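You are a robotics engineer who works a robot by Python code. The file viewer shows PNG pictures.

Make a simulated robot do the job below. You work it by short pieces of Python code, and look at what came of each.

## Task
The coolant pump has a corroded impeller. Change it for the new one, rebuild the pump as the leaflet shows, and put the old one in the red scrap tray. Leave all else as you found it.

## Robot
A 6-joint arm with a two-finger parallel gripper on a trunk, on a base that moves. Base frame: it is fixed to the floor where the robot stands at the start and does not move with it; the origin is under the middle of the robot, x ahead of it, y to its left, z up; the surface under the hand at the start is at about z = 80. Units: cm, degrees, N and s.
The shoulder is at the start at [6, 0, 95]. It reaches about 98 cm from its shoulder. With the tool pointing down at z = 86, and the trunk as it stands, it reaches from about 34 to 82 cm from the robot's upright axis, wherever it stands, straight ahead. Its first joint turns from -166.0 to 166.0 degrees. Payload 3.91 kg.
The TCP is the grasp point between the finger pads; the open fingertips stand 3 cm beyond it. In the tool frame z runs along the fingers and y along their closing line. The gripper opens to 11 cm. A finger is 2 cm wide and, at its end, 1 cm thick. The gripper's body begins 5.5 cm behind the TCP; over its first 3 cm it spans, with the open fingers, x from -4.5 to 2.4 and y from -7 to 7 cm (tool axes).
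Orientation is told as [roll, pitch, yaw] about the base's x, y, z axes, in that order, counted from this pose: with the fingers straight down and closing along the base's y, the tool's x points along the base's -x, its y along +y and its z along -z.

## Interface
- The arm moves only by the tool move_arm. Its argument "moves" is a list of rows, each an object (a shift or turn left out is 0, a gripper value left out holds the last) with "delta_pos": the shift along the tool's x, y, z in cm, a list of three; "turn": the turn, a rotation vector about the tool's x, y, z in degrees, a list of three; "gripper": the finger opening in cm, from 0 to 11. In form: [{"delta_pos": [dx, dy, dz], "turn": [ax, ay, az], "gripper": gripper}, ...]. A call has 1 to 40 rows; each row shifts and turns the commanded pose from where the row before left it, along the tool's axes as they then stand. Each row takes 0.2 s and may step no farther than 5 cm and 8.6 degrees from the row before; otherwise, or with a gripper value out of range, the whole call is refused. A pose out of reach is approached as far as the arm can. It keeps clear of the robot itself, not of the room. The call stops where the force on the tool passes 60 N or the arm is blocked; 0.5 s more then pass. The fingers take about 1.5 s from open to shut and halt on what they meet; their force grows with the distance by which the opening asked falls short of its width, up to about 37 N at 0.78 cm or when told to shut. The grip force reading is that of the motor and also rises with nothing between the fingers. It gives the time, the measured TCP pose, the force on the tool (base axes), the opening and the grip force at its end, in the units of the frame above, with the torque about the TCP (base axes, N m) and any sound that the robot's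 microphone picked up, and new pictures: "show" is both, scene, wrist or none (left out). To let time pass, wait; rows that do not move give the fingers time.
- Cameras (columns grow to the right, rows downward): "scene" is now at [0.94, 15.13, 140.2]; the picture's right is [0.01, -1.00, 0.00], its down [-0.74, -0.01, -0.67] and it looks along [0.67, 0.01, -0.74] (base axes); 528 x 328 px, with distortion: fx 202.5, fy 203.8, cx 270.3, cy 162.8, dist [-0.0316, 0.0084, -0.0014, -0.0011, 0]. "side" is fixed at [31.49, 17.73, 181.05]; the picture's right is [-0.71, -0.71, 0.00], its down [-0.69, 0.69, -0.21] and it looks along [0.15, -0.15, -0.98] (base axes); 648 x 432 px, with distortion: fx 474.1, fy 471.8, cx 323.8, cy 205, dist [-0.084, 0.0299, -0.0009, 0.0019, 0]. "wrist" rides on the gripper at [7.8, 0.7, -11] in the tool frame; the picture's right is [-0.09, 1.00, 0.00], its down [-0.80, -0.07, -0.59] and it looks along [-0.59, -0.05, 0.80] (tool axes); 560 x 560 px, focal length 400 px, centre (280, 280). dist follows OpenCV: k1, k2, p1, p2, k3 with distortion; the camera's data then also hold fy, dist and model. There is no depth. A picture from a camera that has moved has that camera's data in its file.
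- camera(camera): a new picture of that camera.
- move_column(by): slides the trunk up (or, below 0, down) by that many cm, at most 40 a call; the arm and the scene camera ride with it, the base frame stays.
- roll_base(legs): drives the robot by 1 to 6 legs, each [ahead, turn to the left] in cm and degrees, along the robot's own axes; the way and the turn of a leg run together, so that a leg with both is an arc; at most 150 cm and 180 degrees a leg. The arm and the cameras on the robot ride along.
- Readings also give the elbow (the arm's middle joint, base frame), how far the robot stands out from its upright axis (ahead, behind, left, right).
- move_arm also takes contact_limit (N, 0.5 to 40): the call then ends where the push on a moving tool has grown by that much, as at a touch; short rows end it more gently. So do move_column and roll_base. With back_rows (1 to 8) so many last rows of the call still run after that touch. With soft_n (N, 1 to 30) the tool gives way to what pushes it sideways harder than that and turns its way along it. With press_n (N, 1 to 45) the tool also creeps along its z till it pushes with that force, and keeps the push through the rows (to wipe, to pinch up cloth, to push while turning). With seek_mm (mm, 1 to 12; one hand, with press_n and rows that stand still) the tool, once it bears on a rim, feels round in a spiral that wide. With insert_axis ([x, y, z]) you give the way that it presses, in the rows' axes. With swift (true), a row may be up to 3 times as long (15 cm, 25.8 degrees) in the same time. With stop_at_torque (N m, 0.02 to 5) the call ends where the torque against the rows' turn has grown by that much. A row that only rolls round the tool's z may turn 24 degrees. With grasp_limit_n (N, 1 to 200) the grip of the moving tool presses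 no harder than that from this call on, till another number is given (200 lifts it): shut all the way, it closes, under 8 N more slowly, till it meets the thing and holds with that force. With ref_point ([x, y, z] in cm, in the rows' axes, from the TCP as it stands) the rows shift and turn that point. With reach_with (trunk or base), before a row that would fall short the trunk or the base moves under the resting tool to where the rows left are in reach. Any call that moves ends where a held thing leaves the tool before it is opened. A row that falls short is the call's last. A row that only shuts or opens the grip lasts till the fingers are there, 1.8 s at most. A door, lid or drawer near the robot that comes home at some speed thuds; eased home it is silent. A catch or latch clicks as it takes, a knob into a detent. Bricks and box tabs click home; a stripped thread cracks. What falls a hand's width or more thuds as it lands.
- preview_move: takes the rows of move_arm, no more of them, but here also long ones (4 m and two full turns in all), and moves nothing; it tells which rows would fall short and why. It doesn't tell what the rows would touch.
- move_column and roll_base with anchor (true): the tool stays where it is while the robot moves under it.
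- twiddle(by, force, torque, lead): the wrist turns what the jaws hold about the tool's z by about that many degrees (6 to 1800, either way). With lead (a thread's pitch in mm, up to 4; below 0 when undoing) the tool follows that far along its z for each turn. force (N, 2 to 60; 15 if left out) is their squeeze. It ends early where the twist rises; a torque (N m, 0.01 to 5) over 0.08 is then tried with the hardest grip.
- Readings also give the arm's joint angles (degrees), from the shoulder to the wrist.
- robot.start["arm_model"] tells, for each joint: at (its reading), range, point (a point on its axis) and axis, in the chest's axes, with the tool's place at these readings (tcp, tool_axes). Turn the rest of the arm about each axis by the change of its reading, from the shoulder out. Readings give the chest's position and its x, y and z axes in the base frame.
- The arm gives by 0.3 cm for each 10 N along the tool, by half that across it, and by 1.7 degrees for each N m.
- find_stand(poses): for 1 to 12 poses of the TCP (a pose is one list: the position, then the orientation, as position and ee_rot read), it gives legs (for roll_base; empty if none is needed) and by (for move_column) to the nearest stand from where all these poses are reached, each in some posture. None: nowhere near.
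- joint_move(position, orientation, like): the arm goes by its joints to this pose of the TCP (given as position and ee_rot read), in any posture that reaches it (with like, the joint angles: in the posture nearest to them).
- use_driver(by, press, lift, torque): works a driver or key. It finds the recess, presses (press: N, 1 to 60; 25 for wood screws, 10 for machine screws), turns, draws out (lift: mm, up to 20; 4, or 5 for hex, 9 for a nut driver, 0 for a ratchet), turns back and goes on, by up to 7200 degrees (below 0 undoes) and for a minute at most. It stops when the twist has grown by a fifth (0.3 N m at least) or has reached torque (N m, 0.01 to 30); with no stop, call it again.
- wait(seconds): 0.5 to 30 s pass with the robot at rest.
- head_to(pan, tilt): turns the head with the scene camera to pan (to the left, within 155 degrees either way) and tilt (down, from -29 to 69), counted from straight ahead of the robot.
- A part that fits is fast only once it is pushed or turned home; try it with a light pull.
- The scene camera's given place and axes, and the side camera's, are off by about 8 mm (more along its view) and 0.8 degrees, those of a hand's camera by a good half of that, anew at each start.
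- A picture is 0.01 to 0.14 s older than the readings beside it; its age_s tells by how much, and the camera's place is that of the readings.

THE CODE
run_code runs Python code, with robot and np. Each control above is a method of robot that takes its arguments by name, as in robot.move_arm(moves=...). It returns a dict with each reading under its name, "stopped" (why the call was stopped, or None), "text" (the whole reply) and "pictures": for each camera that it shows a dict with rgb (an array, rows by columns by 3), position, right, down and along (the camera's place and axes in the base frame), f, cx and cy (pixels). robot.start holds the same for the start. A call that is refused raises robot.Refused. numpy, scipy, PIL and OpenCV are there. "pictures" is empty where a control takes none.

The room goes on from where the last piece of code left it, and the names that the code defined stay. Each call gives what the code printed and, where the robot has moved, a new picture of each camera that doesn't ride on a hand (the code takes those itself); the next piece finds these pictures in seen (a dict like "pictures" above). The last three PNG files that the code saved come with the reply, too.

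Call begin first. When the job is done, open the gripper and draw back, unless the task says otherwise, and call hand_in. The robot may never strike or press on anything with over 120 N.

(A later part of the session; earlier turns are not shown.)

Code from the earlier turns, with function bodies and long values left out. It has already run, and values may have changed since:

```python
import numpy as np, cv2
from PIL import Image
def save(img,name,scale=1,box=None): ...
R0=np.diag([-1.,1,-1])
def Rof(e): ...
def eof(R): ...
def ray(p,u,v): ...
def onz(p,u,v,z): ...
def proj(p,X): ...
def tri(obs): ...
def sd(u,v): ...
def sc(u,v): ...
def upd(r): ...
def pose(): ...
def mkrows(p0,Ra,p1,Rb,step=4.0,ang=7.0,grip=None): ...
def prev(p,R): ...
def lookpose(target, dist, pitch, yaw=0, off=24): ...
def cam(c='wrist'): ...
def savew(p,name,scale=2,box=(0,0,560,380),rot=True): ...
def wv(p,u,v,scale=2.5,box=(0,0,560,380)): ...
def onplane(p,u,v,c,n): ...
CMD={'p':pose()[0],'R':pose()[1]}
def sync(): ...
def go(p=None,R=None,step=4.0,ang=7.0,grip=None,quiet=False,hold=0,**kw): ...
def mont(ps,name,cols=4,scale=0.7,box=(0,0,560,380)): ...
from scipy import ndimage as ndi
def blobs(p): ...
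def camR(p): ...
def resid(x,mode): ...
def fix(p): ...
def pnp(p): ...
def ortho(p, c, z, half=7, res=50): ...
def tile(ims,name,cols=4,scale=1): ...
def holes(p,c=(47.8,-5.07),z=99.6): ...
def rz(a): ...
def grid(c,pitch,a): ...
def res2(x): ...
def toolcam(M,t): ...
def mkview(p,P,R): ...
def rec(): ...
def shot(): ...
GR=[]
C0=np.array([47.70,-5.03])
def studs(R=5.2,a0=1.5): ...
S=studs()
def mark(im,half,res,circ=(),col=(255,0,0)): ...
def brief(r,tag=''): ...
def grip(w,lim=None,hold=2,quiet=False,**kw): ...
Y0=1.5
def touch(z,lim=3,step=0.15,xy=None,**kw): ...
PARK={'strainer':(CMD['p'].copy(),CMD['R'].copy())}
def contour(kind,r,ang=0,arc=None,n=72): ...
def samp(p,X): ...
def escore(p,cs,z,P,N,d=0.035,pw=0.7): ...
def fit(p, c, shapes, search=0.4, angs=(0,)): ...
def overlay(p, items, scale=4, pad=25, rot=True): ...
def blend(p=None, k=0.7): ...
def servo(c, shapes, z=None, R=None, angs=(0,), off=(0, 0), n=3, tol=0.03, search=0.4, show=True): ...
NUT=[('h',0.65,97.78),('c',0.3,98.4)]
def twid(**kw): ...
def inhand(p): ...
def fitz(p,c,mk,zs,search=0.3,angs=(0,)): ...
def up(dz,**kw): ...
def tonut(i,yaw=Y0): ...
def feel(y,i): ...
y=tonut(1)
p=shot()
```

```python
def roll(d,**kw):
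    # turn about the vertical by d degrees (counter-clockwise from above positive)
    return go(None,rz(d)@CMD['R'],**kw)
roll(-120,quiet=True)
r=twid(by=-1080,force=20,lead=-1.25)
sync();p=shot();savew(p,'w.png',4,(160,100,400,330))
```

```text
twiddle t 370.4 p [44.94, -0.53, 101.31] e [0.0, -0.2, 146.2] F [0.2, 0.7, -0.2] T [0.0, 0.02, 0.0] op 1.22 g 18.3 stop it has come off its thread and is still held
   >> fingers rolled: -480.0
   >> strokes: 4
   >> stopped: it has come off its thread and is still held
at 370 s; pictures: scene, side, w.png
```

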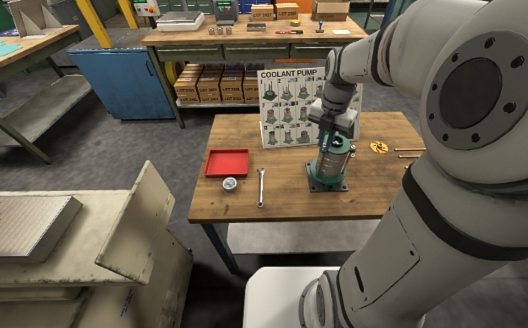

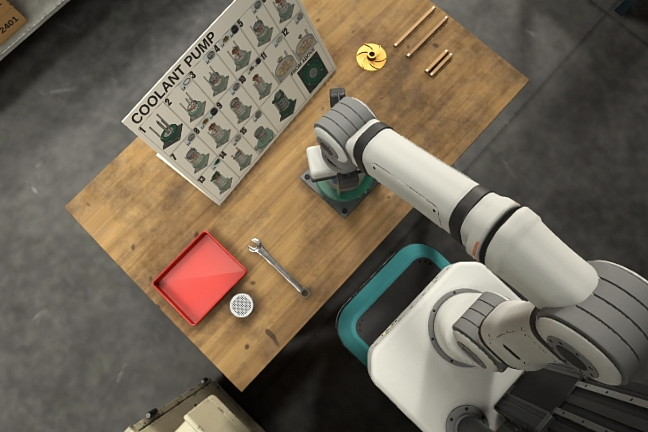

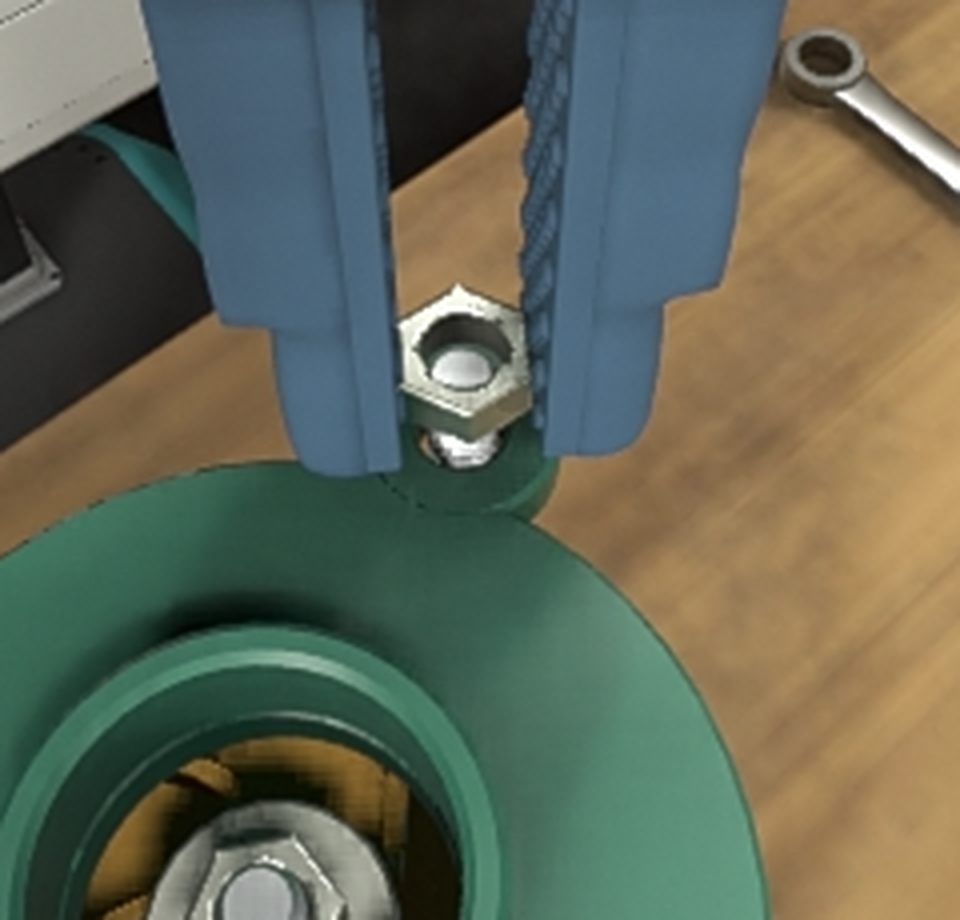

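```python
def parknut(name,xy):
    up(1.0,step=0.25,contact_limit=5,quiet=True);up(3,quiet=True)
    go(None,[0,0,Y0],quiet=True,hold=2);p=shot();blend(p)
    print(fitz(inhand(p),(0,0),lambda z:[('h',0.65,z),('c',0.4,z)],np.arange(-2.9,-2.2,0.1),angs=range(82,99,4)))
    go([*xy,104],quiet=True);go([*xy,84.5],[0,0,Y0],hold=2,quiet=True);blend()
    r=touch(82.6);assert r['stopped']
    PARK[name]=(CMD['p'].copy(),CMD['R'].copy())
    grip(2.4,quiet=True);up(3,quiet=True,hold=1);savew(shot(),'w0.png',2,(100,0,460,330))
    go([*xy,104],quiet=True)
parknut('nut1',(58,-22.5))
y=tonut(2);feel(y,2)
```

```text
(array([ 0.26, -0.  ]), np.float64(-2.8), np.float64(91.0), np.float32(21.269466))
 t 383.0 p [58.03, -22.68, 82.91] e [0.1, 0.0, 1.8] F [0.0, -0.4, 0.6] T [0.04, 0.01, -0.03] op 1.2 g 37.3 stop stopped in row 12: the force on the tool changed by as much as was asked; the commanded pose now lies on the row's line, as far along as the tool got
   >> stopped in row 12: the force on the tool changed by as much as was asked; the commanded pose now lies on the row's line, as far along as the tool got
 servo 0 fit [45.25 -9.56] 92.0 16.9 d [-0.04 -0.05] P [ 45.29  -9.51 102.04] [0.04 0.05 1.45]
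 servo 1 fit [45.22 -9.6 ] 93.0 16.3 d [-0.05  0.05] P [ 45.27  -9.65 102.  ] [0.03 0.01 1.39]
 servo 2 fit [45.2  -9.63] 93.0 17.6 d [ 0.06 -0.06] P [ 45.14  -9.57 102.02] [0.02 0.02 1.44]
 t 391.1 p [45.15, -9.58, 100.33] e [0.0, 0.0, 2.9] F [0.59, -0.34, -0.3] T [-0.03, -0.01, 0.01] op 2.42 g 0.1 stop None
grip t 392.5 p [45.16, -9.59, 100.32] e [0.0, 0.0, 2.9] F [0.14, -0.49, 0.12] T [-0.02, -0.01, 0.03] op 1.19 g 37.2 stop None
 t 393.4 p [45.16, -9.59, 100.32] e [0.0, 0.1, 5.0] F [2.57, 0.2, 0.97] T [-0.02, 0.01, -0.01] op 1.19 g 37.2 stop None
 t 394.3 p [45.15, -9.59, 100.32] e [0.0, -0.1, 6.9] F [2.57, 0.18, 0.46] T [0.12, -0.08, -0.02] op 1.19 g 36.5 stop None
 t 395.2 p [45.15, -9.59, 100.32] e [0.0, -0.2, 9.9] F [0.0, 0.11, 0.72] T [-0.04, -0.08, -0.01] op 1.19 g 36.8 stop None
 t 396.1 p [45.15, -9.58, 100.32] e [0.0, -0.2, 12.7] F [-0.2, -0.13, 0.66] T [0.0, 0.06, -0.03] op 1.19 g 36.5 stop None
 t 397.0 p [45.15, -9.58, 100.32] e [0.0, -0.2, 17.9] F [-0.27, 0.34, 0.78] T [0.01, 0.0, -0.03] op 1.19 g 37.1 stop None
(array([45.28, -9.61]), np.float64(105.0), np.float32(17.383701))
at 397 s; pictures: scene, side, w0.png, o.png, w.png
```

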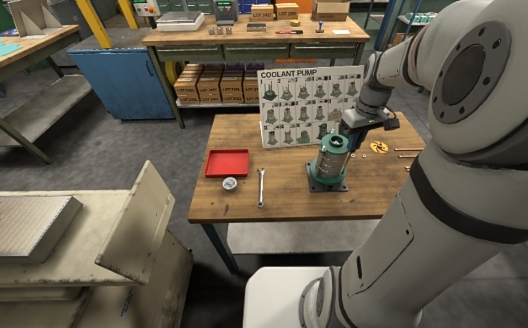

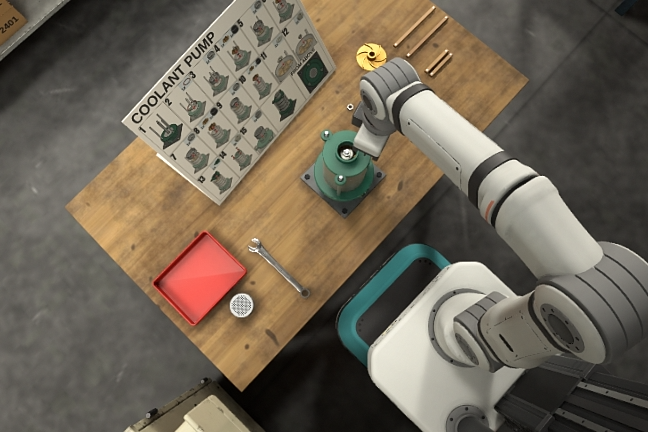

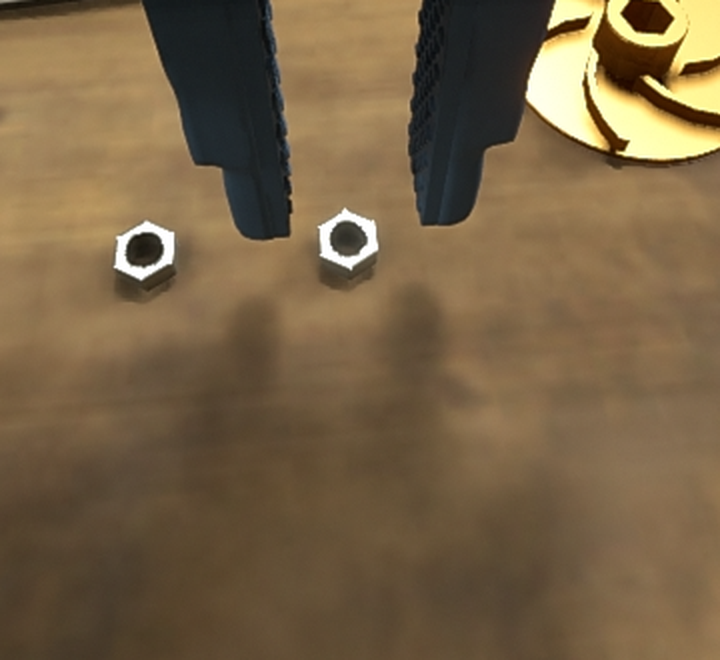

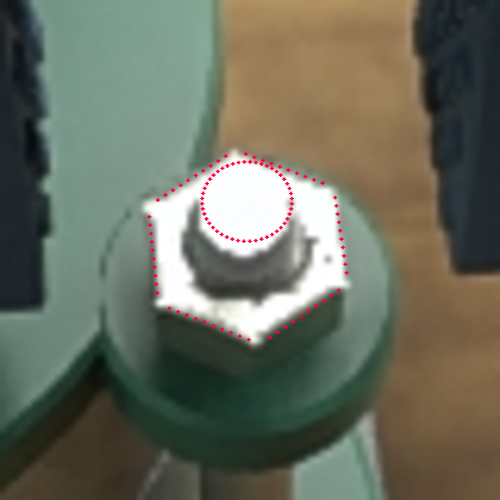

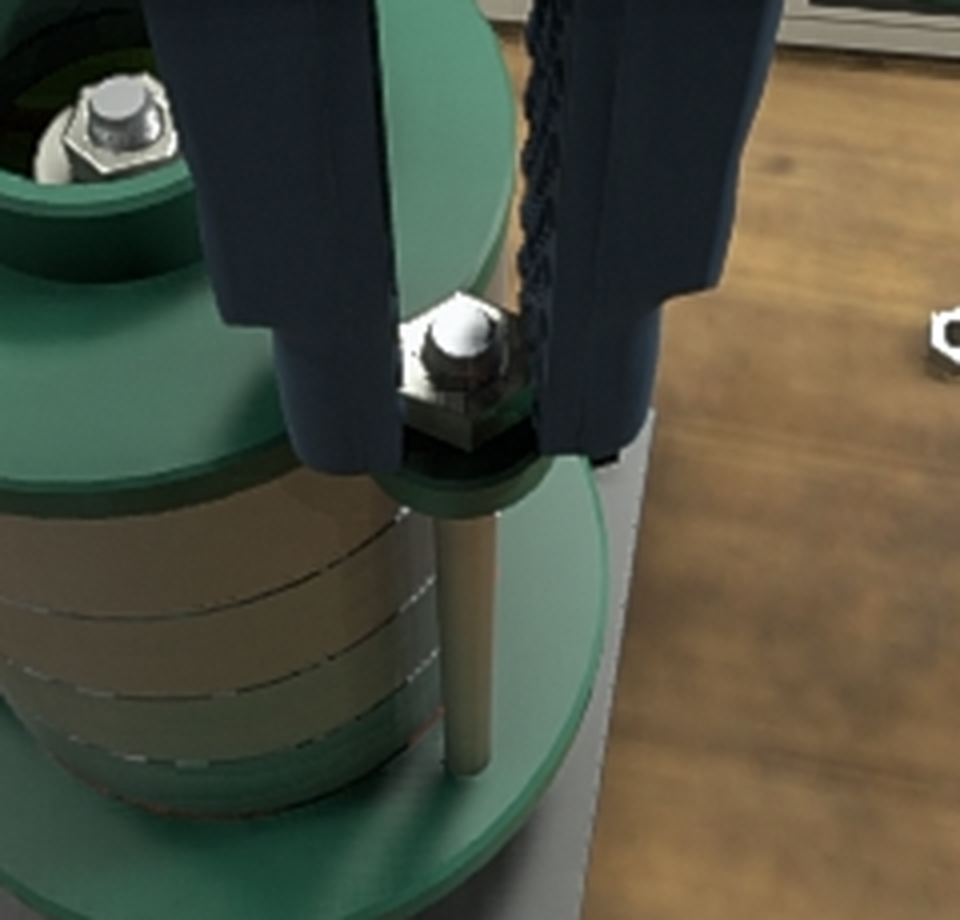

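```python
def undo(maxcalls=3,force=20):
    tot=0
    for k in range(maxcalls):
        r=twid(by=-840,force=force,lead=-1.25);sync();tot+=r['fingers rolled']
        if r['stopped']:break
        y=eof(CMD['R'])[2]
        if y>90 or y<-150: roll(-120,quiet=True)
    print('total',tot);return r
r=undo()
p=shot();savew(p,'w.png',4,(160,100,400,330))
```

```text
twiddle t 453.4 p [45.36, -9.67, 100.61] e [0.6, -0.3, 137.8] F [0.11, 0.0, 0.27] T [0.0, 0.01, -0.01] op 2.14 g 0.1 stop None
   >> fingers rolled: -840.0
   >> strokes: 6
twiddle t 501.3 p [45.19, -9.67, 101.27] e [-0.9, -0.9, 138.1] F [-0.3, 0.1, -0.7] T [-0.02, 0.01, -0.02] op 1.25 g 18.0 stop it has come off its thread and is still held
   >> fingers rolled: -660.0
   >> strokes: 5
   >> stopped: it has come off its thread and is still held
total -1500.0
at 501 s; pictures: scene, side, w.png
```

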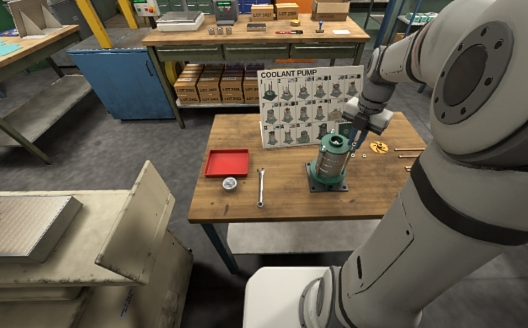

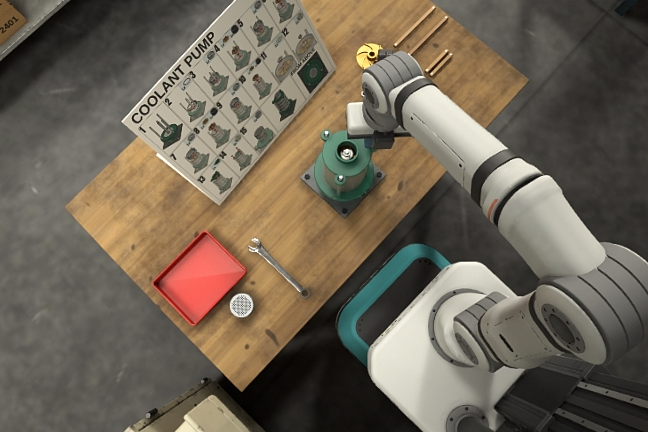

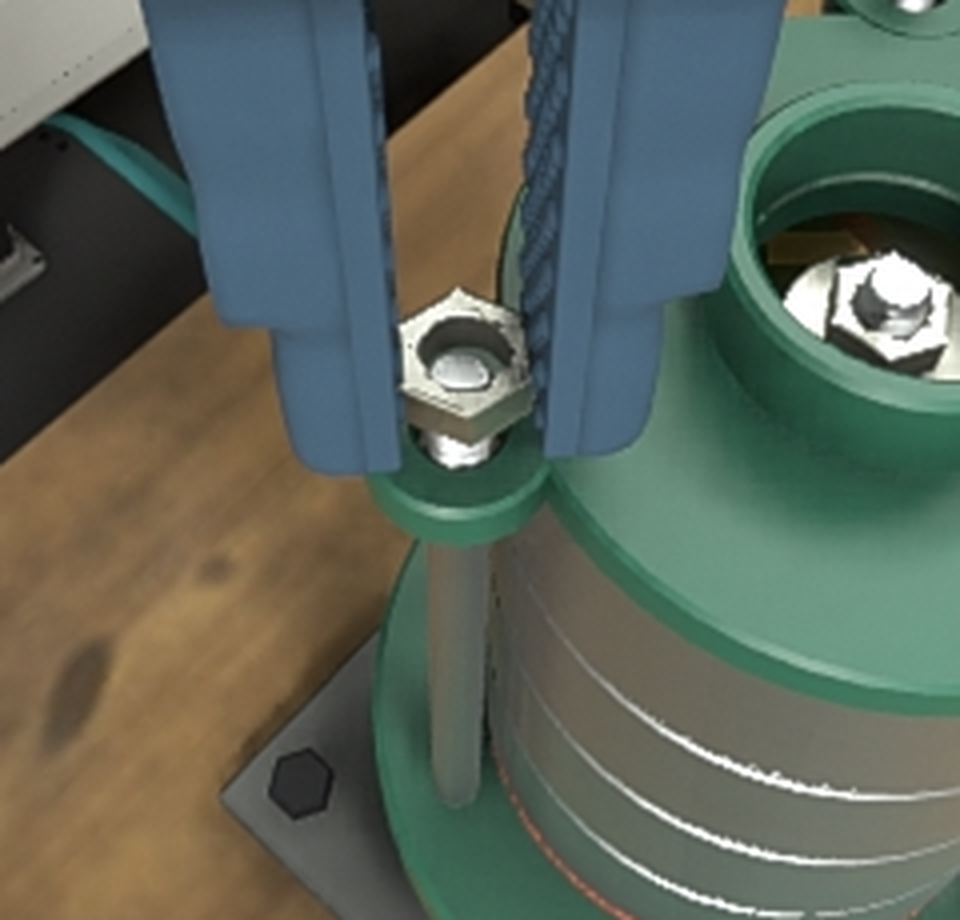

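```python
parknut('nut2',(58,-27))
go([*C0,104],[0,0,Y0],quiet=True,hold=1,grip=6);blend();go([*C0,104],[0,0,Y0],hold=2)
CV0=shot();savew(CV0,'w.png',2.5)
c,a,v=fit(CV0,C0,[('c',0.3,98.4,None,S[i]-C0) for i in range(3)]);print(c,v)
for z in (98.0,98.1,98.2,98.3,98.4,98.5,98.6):
    print(z,np.array([escore(CV0,c,z,*contour('c',rr))[0] for rr in np.arange(1.6,2.3,0.05)]).round(1))
```

```text
(array([ 0.26, -0.01]), np.float64(-2.9), np.float64(90.0), np.float32(22.513958))
 t 513.5 p [57.96, -27.15, 83.21] e [-0.2, 0.3, 1.3] F [-0.3, 0.2, 1.3] T [0.01, 0.01, -0.01] op 1.22 g 37.4 stop stopped in row 11: the force on the tool changed by as much as was asked; the commanded pose now lies on the row's line, as far along as the tool got
   >> stopped in row 11: the force on the tool changed by as much as was asked; the commanded pose now lies on the row's line, as far along as the tool got
 t 519.2 p [47.69, -4.98, 104.14] e [0.0, 0.1, 1.3] F [-0.08, 0.41, -0.37] T [0.01, -0.05, 0.0] op 6.01 g 0.1 stop None
[47.7  -4.95] 16.166792
98.0 [ 7.9  8.6  9.8  8.8  7.6  8.6 10.   9.9 11.2 12.1 10.   9.3  9.6  8. ]
98.1 [ 7.4  9.  10.  10.3  7.9  7.8 10.3 11.8 11.9 12.4 11.4 10.4  8.4  6.1]
98.2 [ 7.2  8.6 10.3 10.8  9.7  8.5 10.4 12.8 12.2 12.4 13.   9.8  6.4  5.9]
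98.3 [ 7.2  7.9  9.9 11.3 12.2 11.7 10.4 10.9 13.4 13.1 11.1  9.1  7.1  5.8]
98.4 [ 6.9  7.4  8.9 12.5 15.1 15.  10.4  9.8 12.9 11.8  8.5 10.3  7.9  5.8]
98.5 [ 6.7  7.   8.8 13.8 17.8 16.1 12.8  9.   7.8  9.9 10.2  9.9  8.9  5.9]
98.6 [ 7.2  7.4 10.7 14.  18.  19.1 14.1  6.   4.   9.9 10.8  9.2  8.7  5.5]
at 519 s; pictures: scene, side, w0.png, w.png
```

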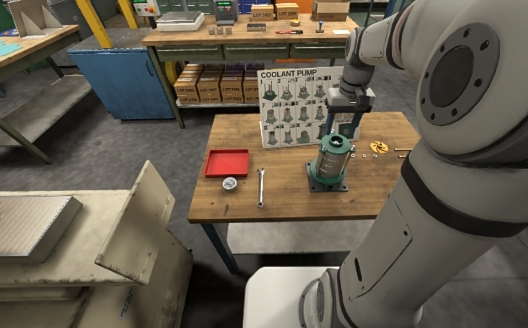

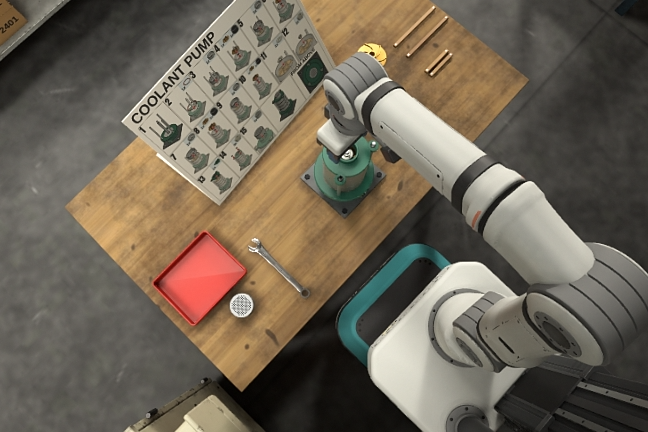

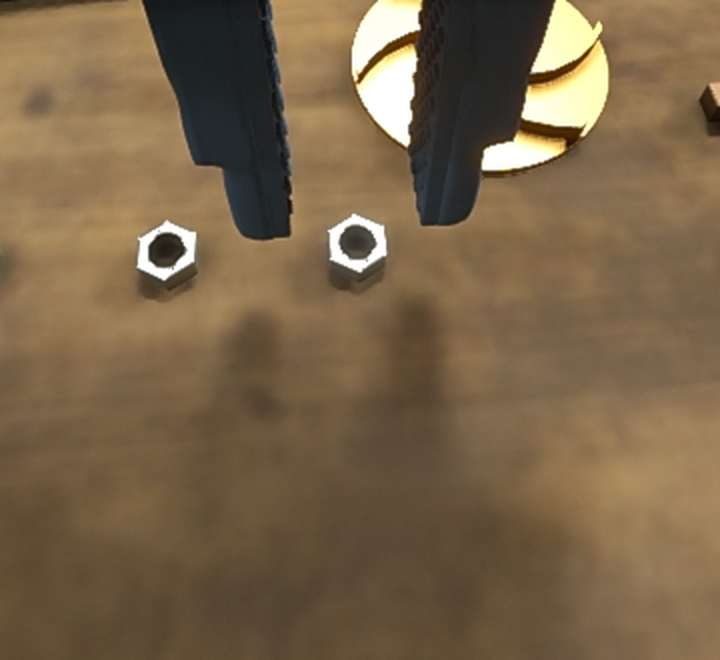

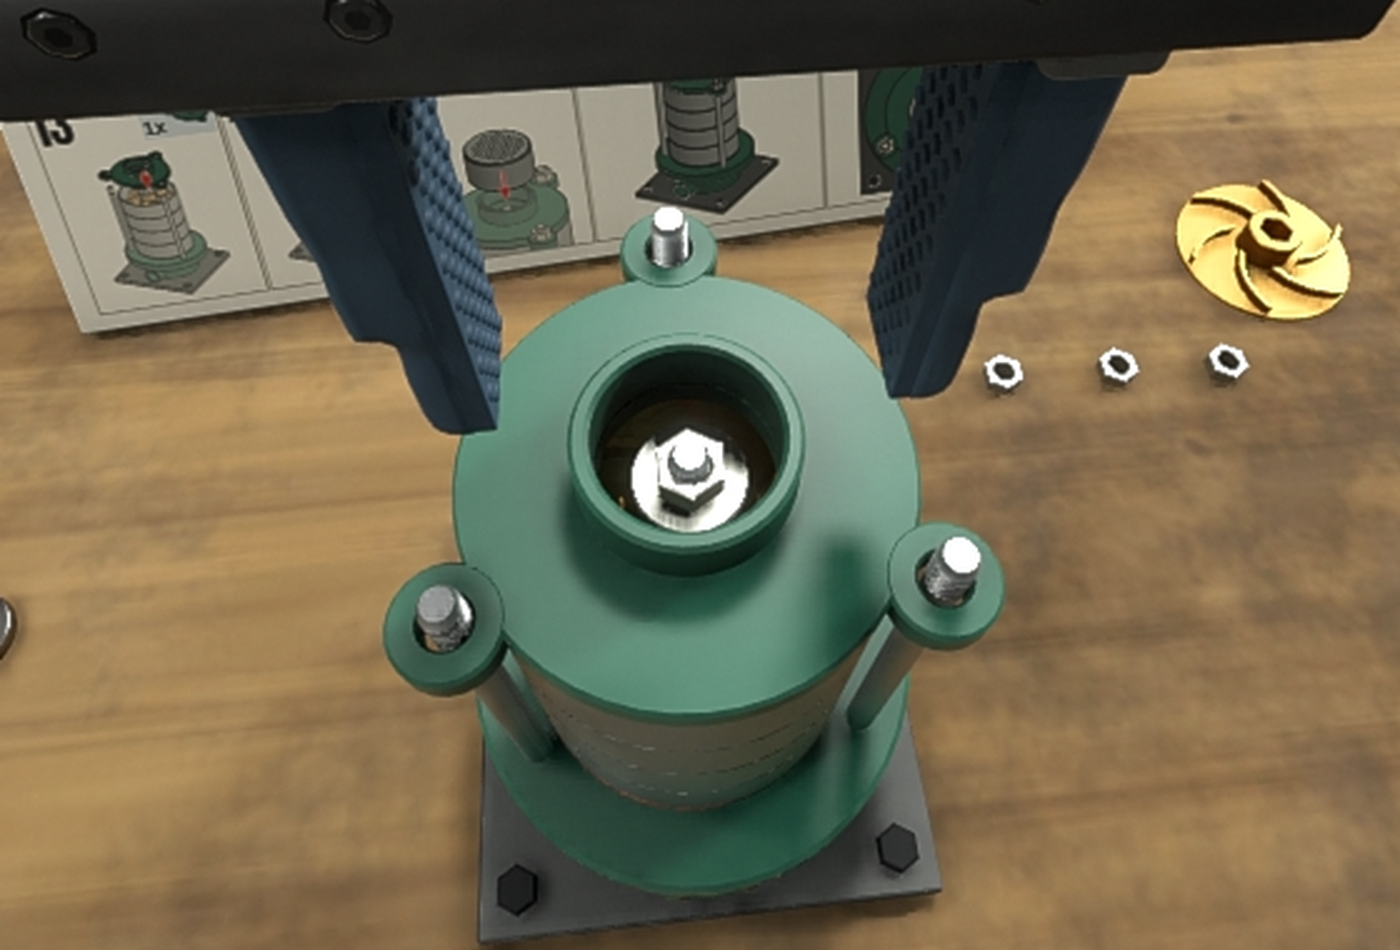

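```python
STUDS=[('c',0.3,98.4,None,S[i]-C0) for i in range(3)]
cc,a,p=servo(C0,STUDS,104,[0,0,Y0],n=2)
go([*C0,100.35],step=0.7,contact_limit=4,hold=2)
grip(0,200,hold=3);G_cov=shot()
for dz in (0.2,0.6,1.2,2.2,3.5):
    r=go([*C0,100.35+dz],step=0.3,contact_limit=12,hold=3)
    if r['stopped']:break
G_cov2=shot();savew(G_cov2,'w.png',2)
```

```text
servo 0 fit [47.7  -4.95] 0 16.0 d [-0.03  0.05] P [ 47.74  -5.   104.16] [0.01 0.11 1.31]
 servo 1 fit [47.74 -5.02] 0 16.8 d [-0.05  0.05] P [ 47.79  -5.07 104.06] [-0.04  0.05  1.3 ]
 t 522.0 p [47.75, -5.02, 100.4] e [0.0, 0.0, 1.3] F [-0.1, 0.14, 0.2] T [-0.01, -0.01, 0.0] op 6.01 g 0.0 stop None
grip t 523.4 p [47.77, -5.01, 100.38] e [-0.1, 0.1, 1.3] F [-0.23, 0.01, 0.26] T [-0.01, -0.01, 0.02] op 4.36 g 37.0 stop None
 t 524.4 p [47.8, -5.01, 100.43] e [-0.1, 0.1, 1.3] F [-0.34, 0.1, -3.61] T [0.01, -0.01, 0.0] op 4.36 g 37.1 stop None
 t 525.5 p [47.79, -4.85, 100.95] e [-0.1, 0.1, 1.3] F [-0.12, -0.32, -4.06] T [0.0, 0.01, 0.03] op 4.36 g 36.8 stop None
 t 527.0 p [47.76, -4.92, 101.63] e [-0.1, 0.1, 1.3] F [0.25, -0.1, -4.34] T [0.0, -0.02, -0.01] op 4.36 g 37.3 stop None
 t 528.5 p [47.72, -5.03, 102.58] e [-0.1, 0.1, 1.3] F [0.31, 0.17, -3.9] T [-0.01, -0.01, -0.01] op 4.36 g 36.6 stop None
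 t 530.4 p [47.72, -4.89, 103.8] e [-0.1, 0.1, 1.3] F [-0.09, 0.03, -4.32] T [-0.03, -0.01, 0.0] op 4.36 g 37.0 stop None
at 530 s; pictures: scene, side, o.png, w.png
```

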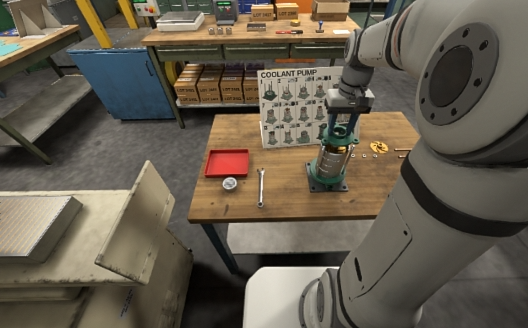

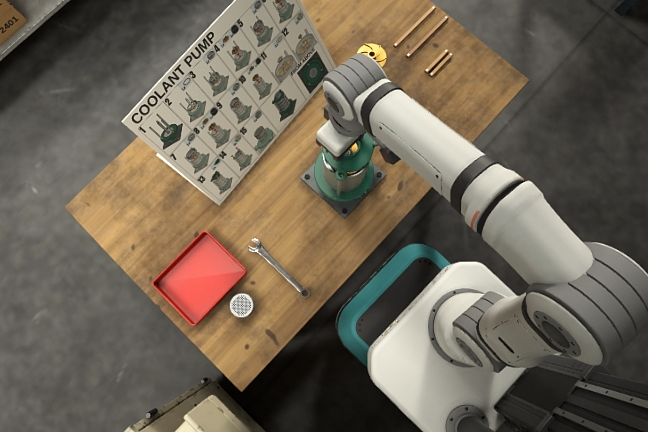

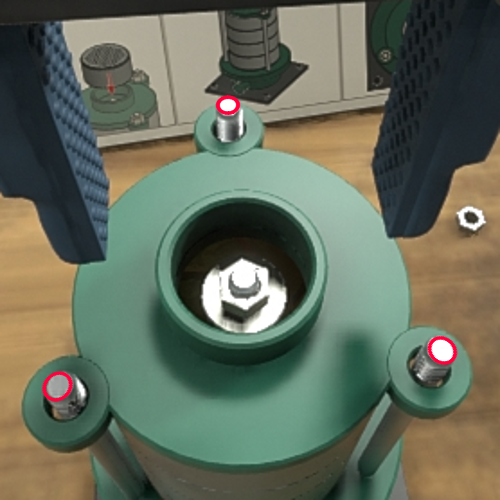

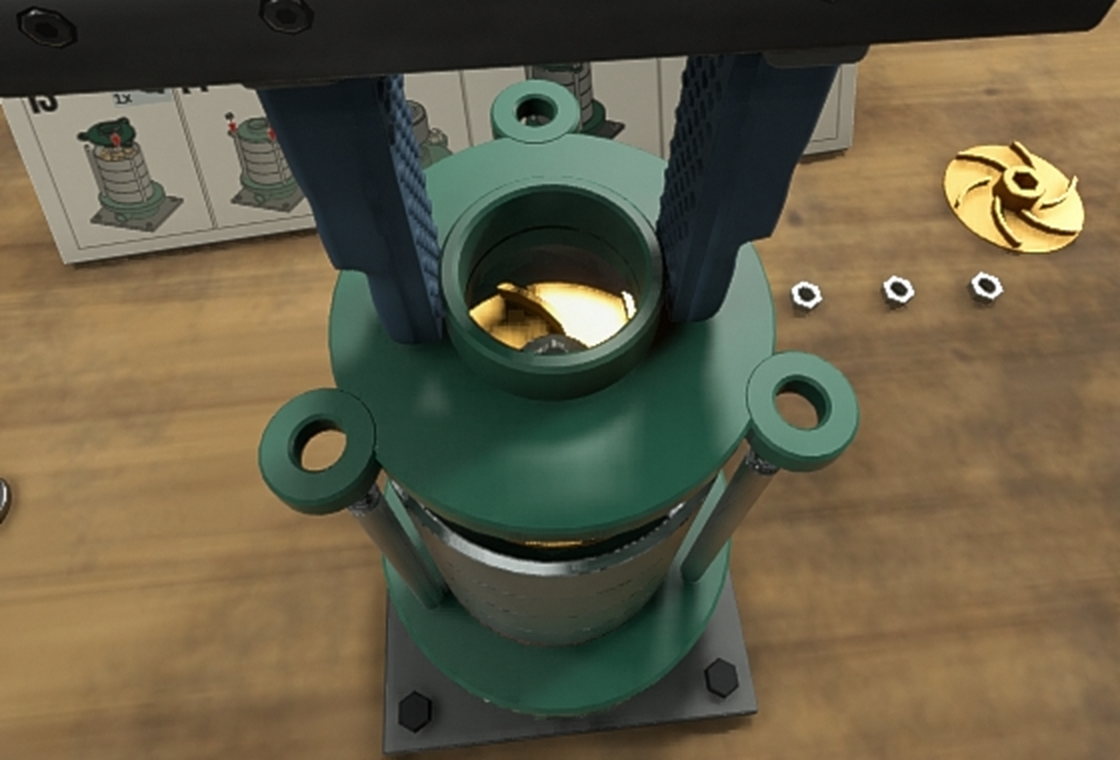

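```python
def park(name,xy,ztop,zlow,openw,zsafe=105,yaw=None,lim=3):
    R=CMD['R'] if yaw is None else Rof([0,0,yaw])
    go([*CMD['p'][:2],zsafe],quiet=True);go([*xy,zsafe],R,step=3,quiet=True);go([*xy,ztop],step=3,hold=2,quiet=True);blend()
    r=touch(zlow,lim=lim,step=0.12);assert r['stopped']
    PARK[name]=(CMD['p'].copy(),CMD['R'].copy())
    grip(openw,quiet=True);up(4,quiet=True,hold=1,step=1.5);savew(shot(),'w0.png',1.6)
    go([*xy,zsafe],quiet=True)
park('cover',(42,-45),85.5,83,6,106,lim=5)
go([*C0,104],[0,0,Y0],quiet=True,hold=1,grip=11);blend();go([*C0,104],[0,0,Y0],hold=2)
O1=shot();savew(O1,'w.png',3,(100,0,460,330))
go([C0[0]+4,C0[1],104],[0,12,Y0],hold=2);O2=shot();savew(O2,'w2.png',3,(100,0,460,330))
```

```text
t 539.9 p [42.17, -44.89, 84.01] e [-0.1, 0.1, 1.3] F [-0.3, 0.0, -2.1] T [-0.11, 0.0, -0.05] op 4.36 g 36.8 stop stopped in row 17: the force on the tool changed by as much as was asked; the commanded pose now lies on the row's line, as far along as the tool got
   >> stopped in row 17: the force on the tool changed by as much as was asked; the commanded pose now lies on the row's line, as far along as the tool got
 t 546.9 p [47.77, -5.07, 103.91] e [0.0, 0.1, 1.6] F [0.26, 0.03, -0.02] T [0.03, -0.02, -0.02] op 10.97 g 0.0 stop None
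 t 548.0 p [51.61, -5.17, 103.97] e [0.2, 12.0, 1.6] F [0.34, 0.16, 0.45] T [0.01, -0.01, 0.0] op 10.97 g 0.1 stop None
at 548 s; pictures: scene, side, w0.png, w.png, w2.png
```

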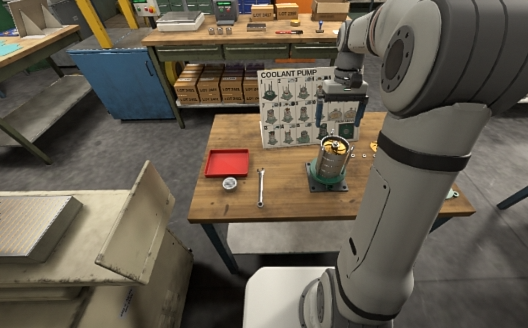

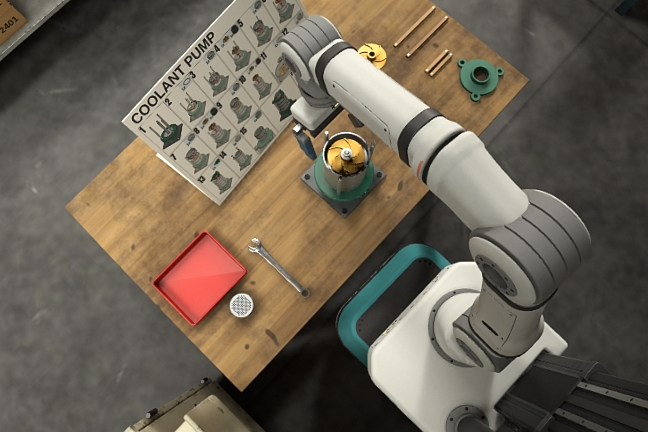

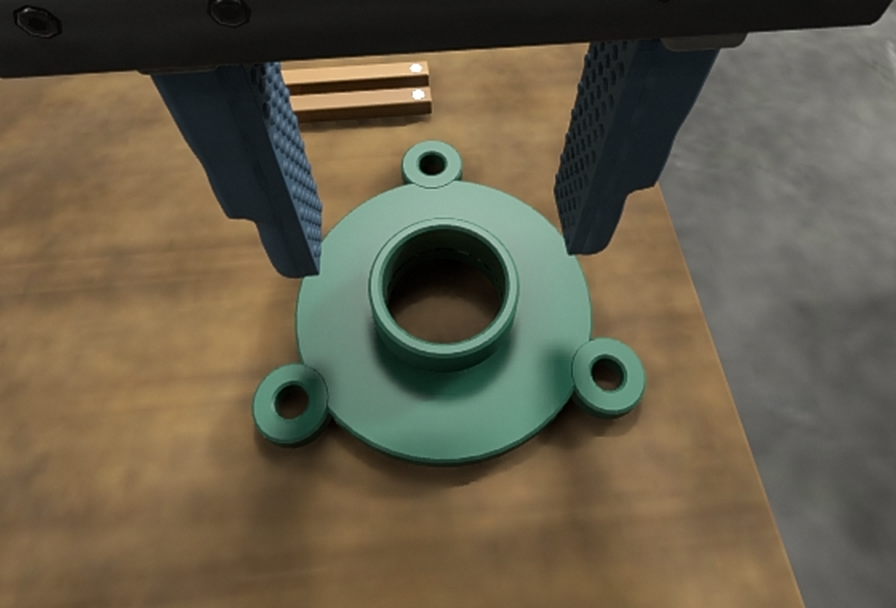

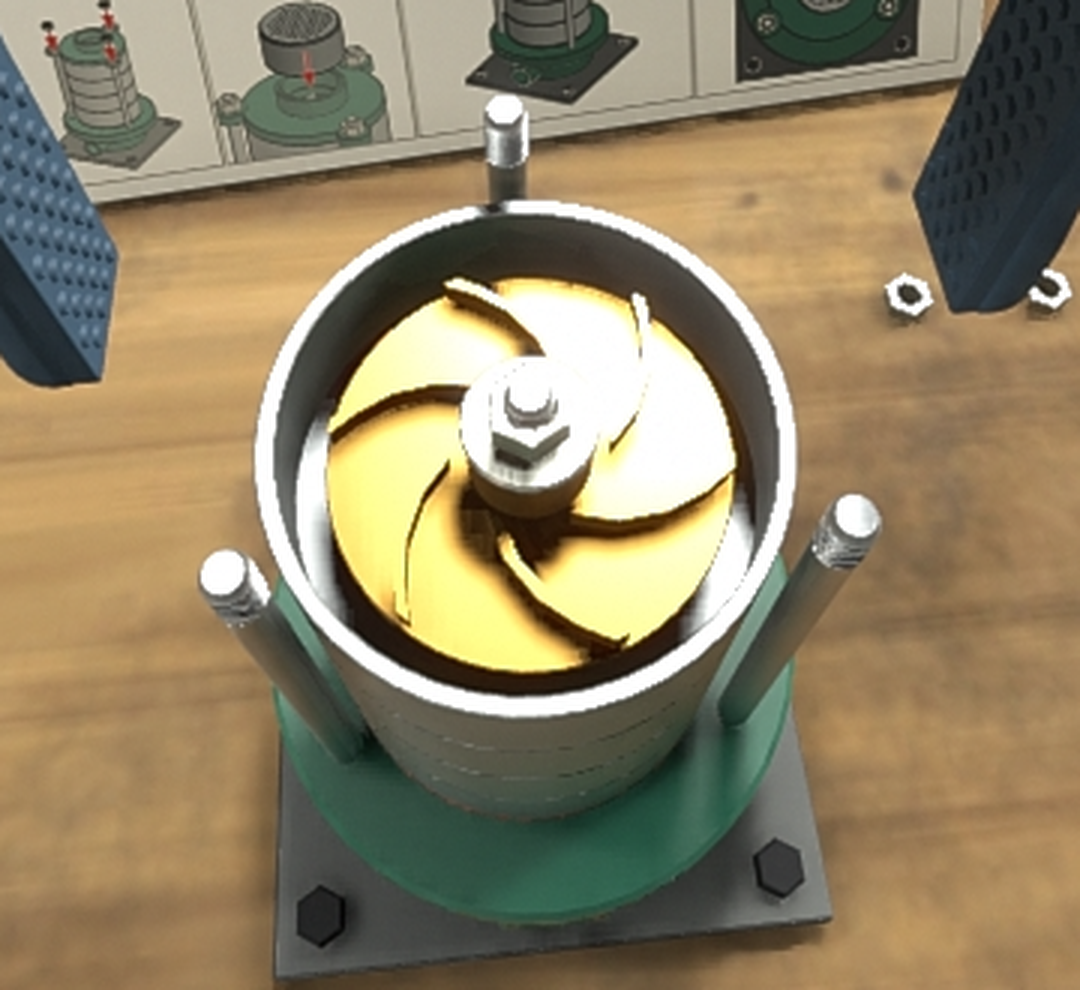

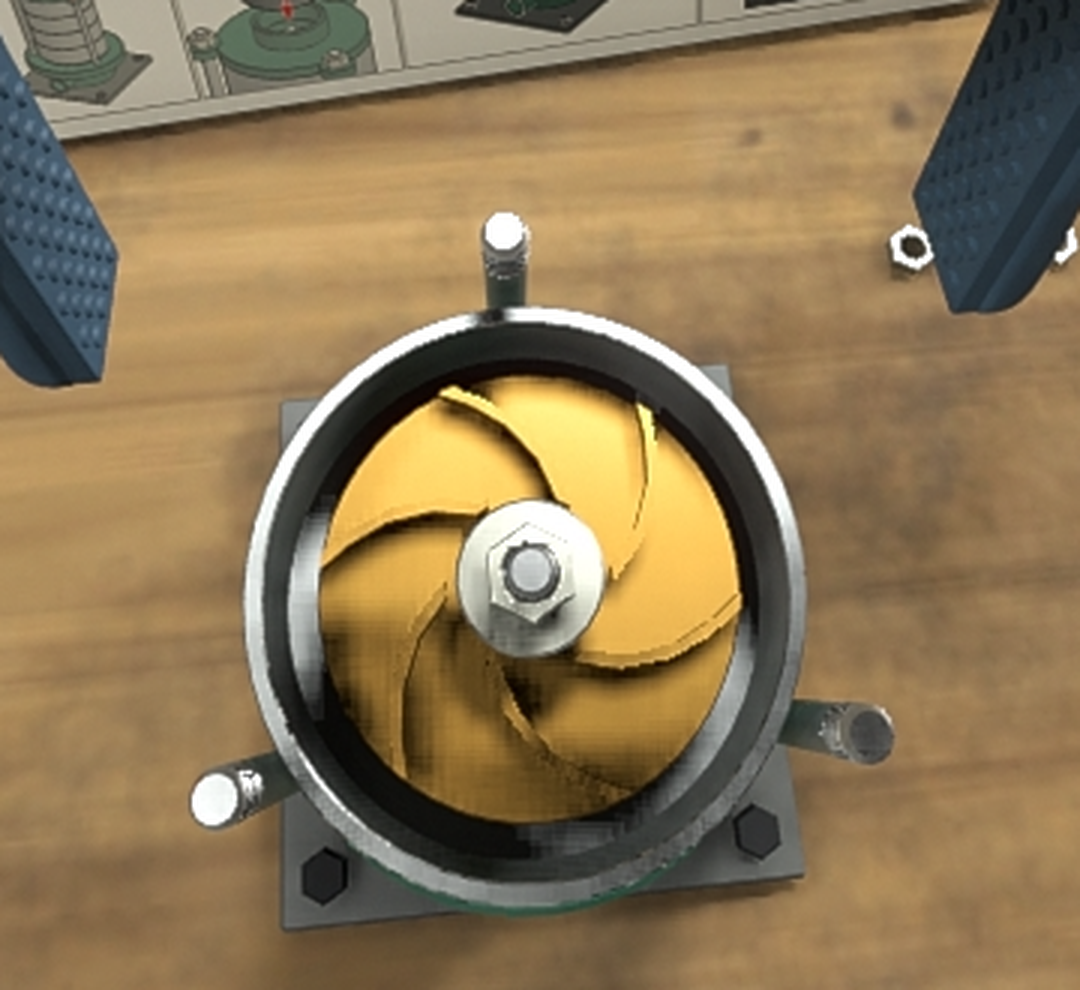

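```python
def reg(p,ids=(0,1,2)):
    # shift the view so that the stud tops fall on their known places (xy and z)
    best=None
    for dz in (-.15,-.1,-.05,0,.05,.1,.15):
        c,a,v=fit(p,C0,[('c',0.3,98.4+dz,None,S[i]-C0) for i in ids],0.3)
        if best is None or v>best[0]:best=(v,c,dz)
    d=np.r_[C0-best[1],-best[2]];return mkview(p,p['P']+d,p['Rt']),d,best[0]
OV=[O1,O2]
for pos,e in [([C0[0]-4,C0[1],104],[0,-15,Y0]),([C0[0],C0[1]-3,104],[0,-10,90]),([C0[0],C0[1]+3,104],[0,-10,-90]),([C0[0]-4,C0[1]+6,103.5],[0,-28,-60])]:
    go(pos,e,hold=2,quiet=True);OV.append(shot())
go([*C0,105],[0,0,Y0],quiet=True)
OR=[]
for p in OV:
    q,d,v=reg(p);OR.append(q);print(d,v)
def scan(views,zs,rs,kind='c',ang=0,c=C0,top=12):
    M=np.array([[np.mean([escore(q,c,z,*contour(kind,rr,ang))[0] for q in views]) for rr in rs] for z in zs])
    mx=(M==ndi.maximum_filter(M,3));L=sorted([(M[i,j],zs[i],rs[j]) for i,j in zip(*np.nonzero(mx))],reverse=True)[:top]
    print([(round(float(z),2),round(float(r_),2),round(float(v),1)) for v,z,r_ in L]);return M
scan(OR,np.arange(94,98.5,0.05),np.arange(0.25,1.4,0.025))
scan(OR,np.arange(93,97,0.05),np.arange(3,4.5,0.04))
scan(OR,np.arange(96,98,0.05),np.arange(0.6,0.72,0.025),'h',91.5,top=3)
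tile([np.array(Image.fromarray(p['rgb']).crop((170,60,390,300)).rotate(180).resize((660,720),Image.BICUBIC)) for p in OV[2:]],'m.png',2)
```

```text
[-0.12  0.03  0.15] 18.779274
[-0.01  0.04  0.15] 18.561289
[0.   0.01 0.15] 19.71379
[-0.02 -0.13  0.15] 20.636694
[-0.08  0.07  0.15] 14.725957
[-0.17  0.1   0.15] 19.925325
[(96.6, 1.2, 16.1), (97.75, 0.3, 15.1), (97.3, 0.45, 14.8), (97.65, 0.43, 12.1), (97.1, 0.45, 12.1), (97.3, 0.68, 11.5), (95.15, 1.13, 11.2), (96.65, 0.68, 11.2), (97.05, 0.3, 11.1), (97.55, 0.3, 10.2), (95.9, 0.6, 9.8), (96.85, 0.28, 9.7)]
[(96.4, 4.2, 19.3), (95.1, 3.56, 17.7), (96.45, 4.48, 14.9), (94.2, 3.76, 9.0), (94.2, 4.08, 7.8), (95.6, 3.28, 7.6), (93.35, 3.92, 7.6), (93.5, 4.36, 7.5), (93.6, 4.32, 7.5), (95.7, 4.04, 7.3), (95.6, 4.0, 7.3), (93.0, 4.0, 7.2)]
[(97.3, 0.65, 12.6), (96.65, 0.62, 12.1), (96.0, 0.6, 9.0)]
at 562 s; pictures: scene, side, m.png
```

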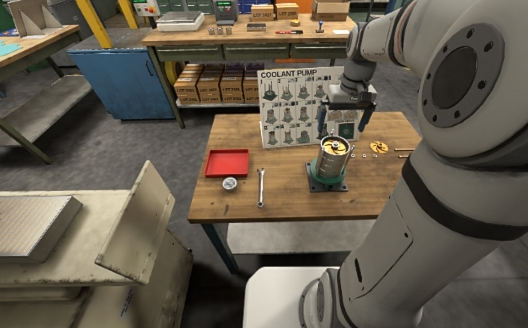

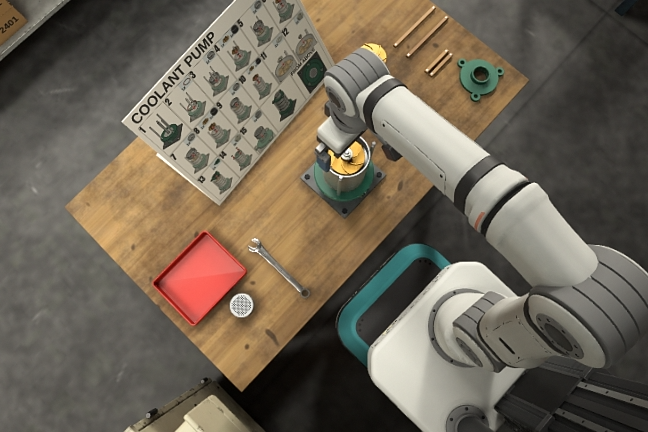

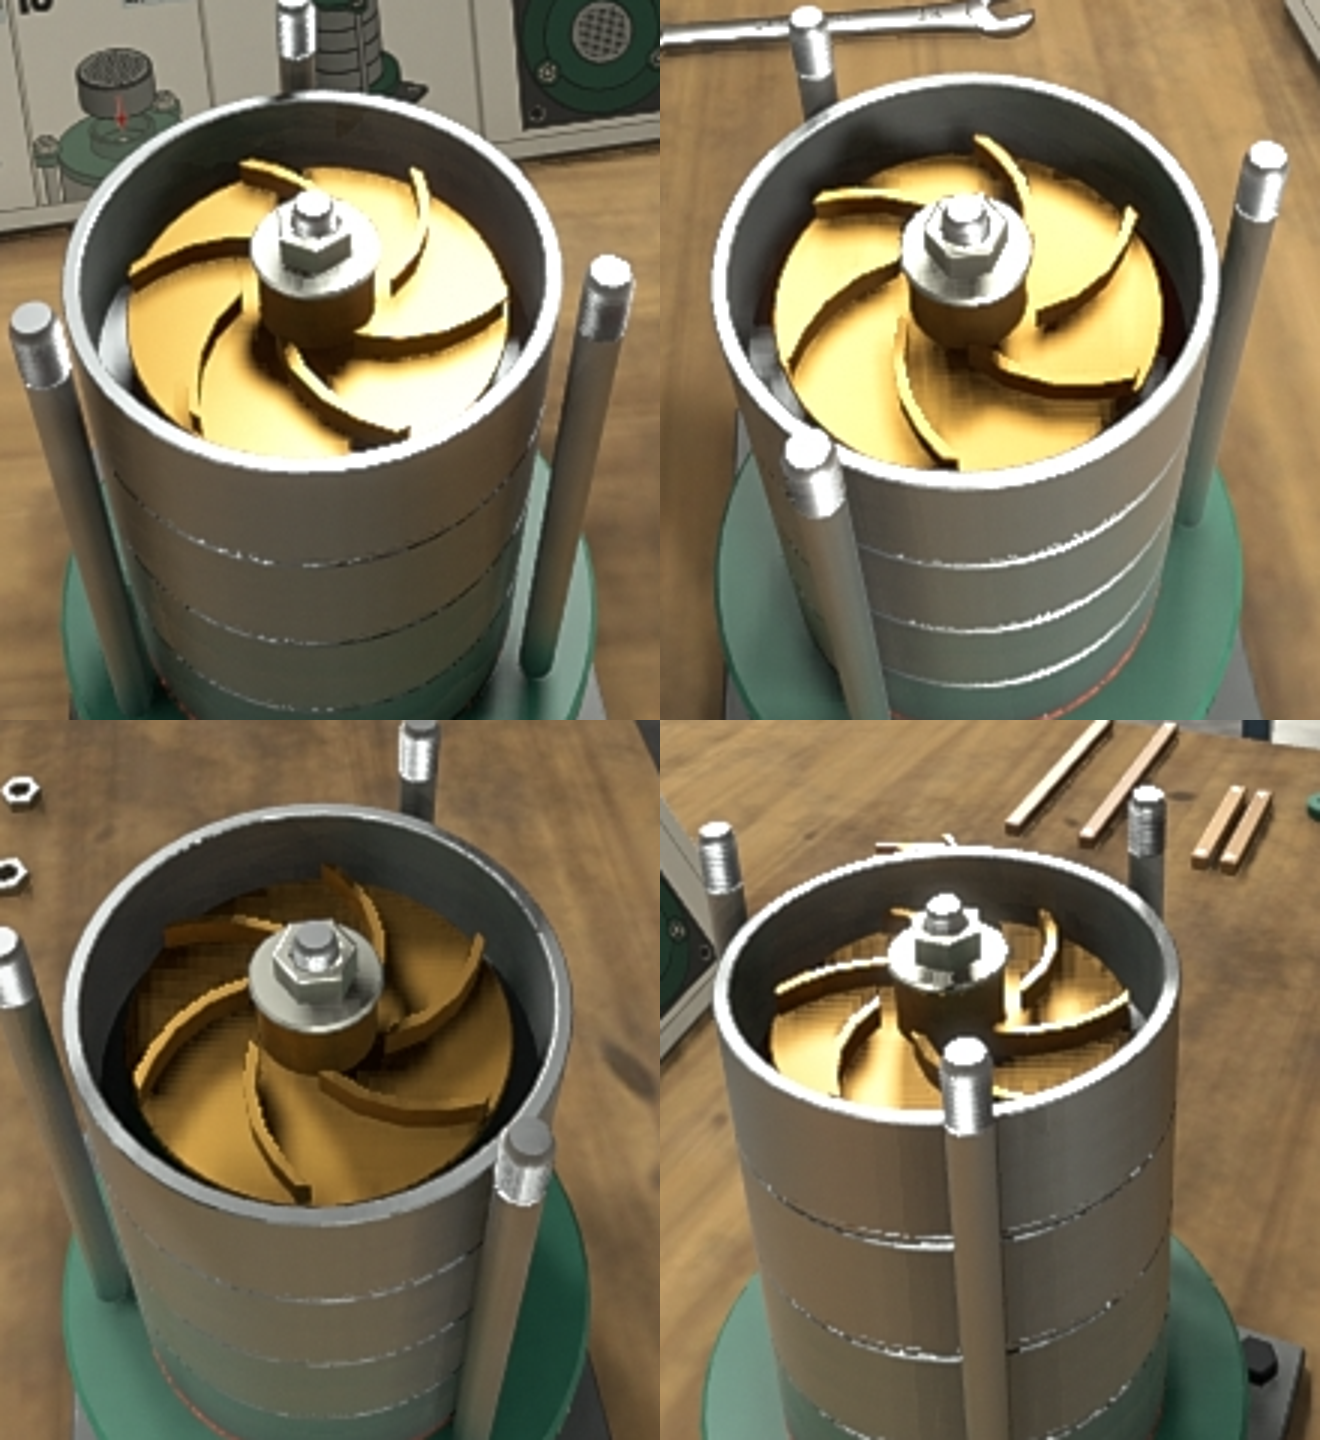

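```python
def tri_circle(views,c,z,r,search=0.3):
    ob=[]
    for q in views:
        cc,a,v=fit(q,c,[('c',r,z)],search)
        ob.append((q,*proj(q,np.r_[cc,z])[0]))
    X,e=tri(ob);return X,np.array(e),ob
SO=[]
for i in range(3):
    X,e,ob=tri_circle(OV+[CV0],S[i],98.3,0.3);print(X,np.abs(e).max(1));SO.append(X)
    X,e,ob=tri_circle(GR,S[i],98.35,0.3,0.15);print('  old',X,np.abs(e).max(1))
SO=np.array(SO);print(SO.mean(0),np.linalg.norm(SO-SO.mean(0),axis=1),np.degrees(np.arctan2(*(SO-SO.mean(0))[:,1::-1].T)))
print(tri_circle(OV,C0,97.6,0.3)[:2])
```

```text
[52.89 -4.88 98.31] [0.7 0.9 0.8 0.8 1.  1.1 0.7]
  old [52.87 -4.88 98.32] [0.4 0.5 0.1 0.1 0.2 0.1 0.2 0.3 0.  0.8 0.2 0.2 0.2]
[45.06 -0.63 98.31] [1.3 1.1 2.  0.8 2.5 1.2 1.7]
  old [45.01 -0.64 98.34] [0.3 0.2 0.1 0.3 0.5 0.4 0.8 0.2 0.5 0.4 0.3 0.5 0. ]
[45.27 -9.55 98.32] [1.1 1.2 1.9 1.2 0.8 1.1 0.9]
  old [45.23 -9.56 98.26] [0.5 0.5 0.6 5.3 0.3 0.4 0.8 0.5 1.3 2.2 1.3 0.6 2.8]
[47.74 -5.02 98.31] [5.16 5.15 5.16] [   1.51  121.42 -118.63]
(array([47.65, -5.08, 97.55]), array([[-2.3,  2.8],
       [-0.6, -1.2],
       [-0.9, -1. ],
       [-5. ,  4.6],
       [-2.3, -0.8],
       [-3. , -2.2]]))
at 562 s; pictures: none, as the robot has not moved
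```

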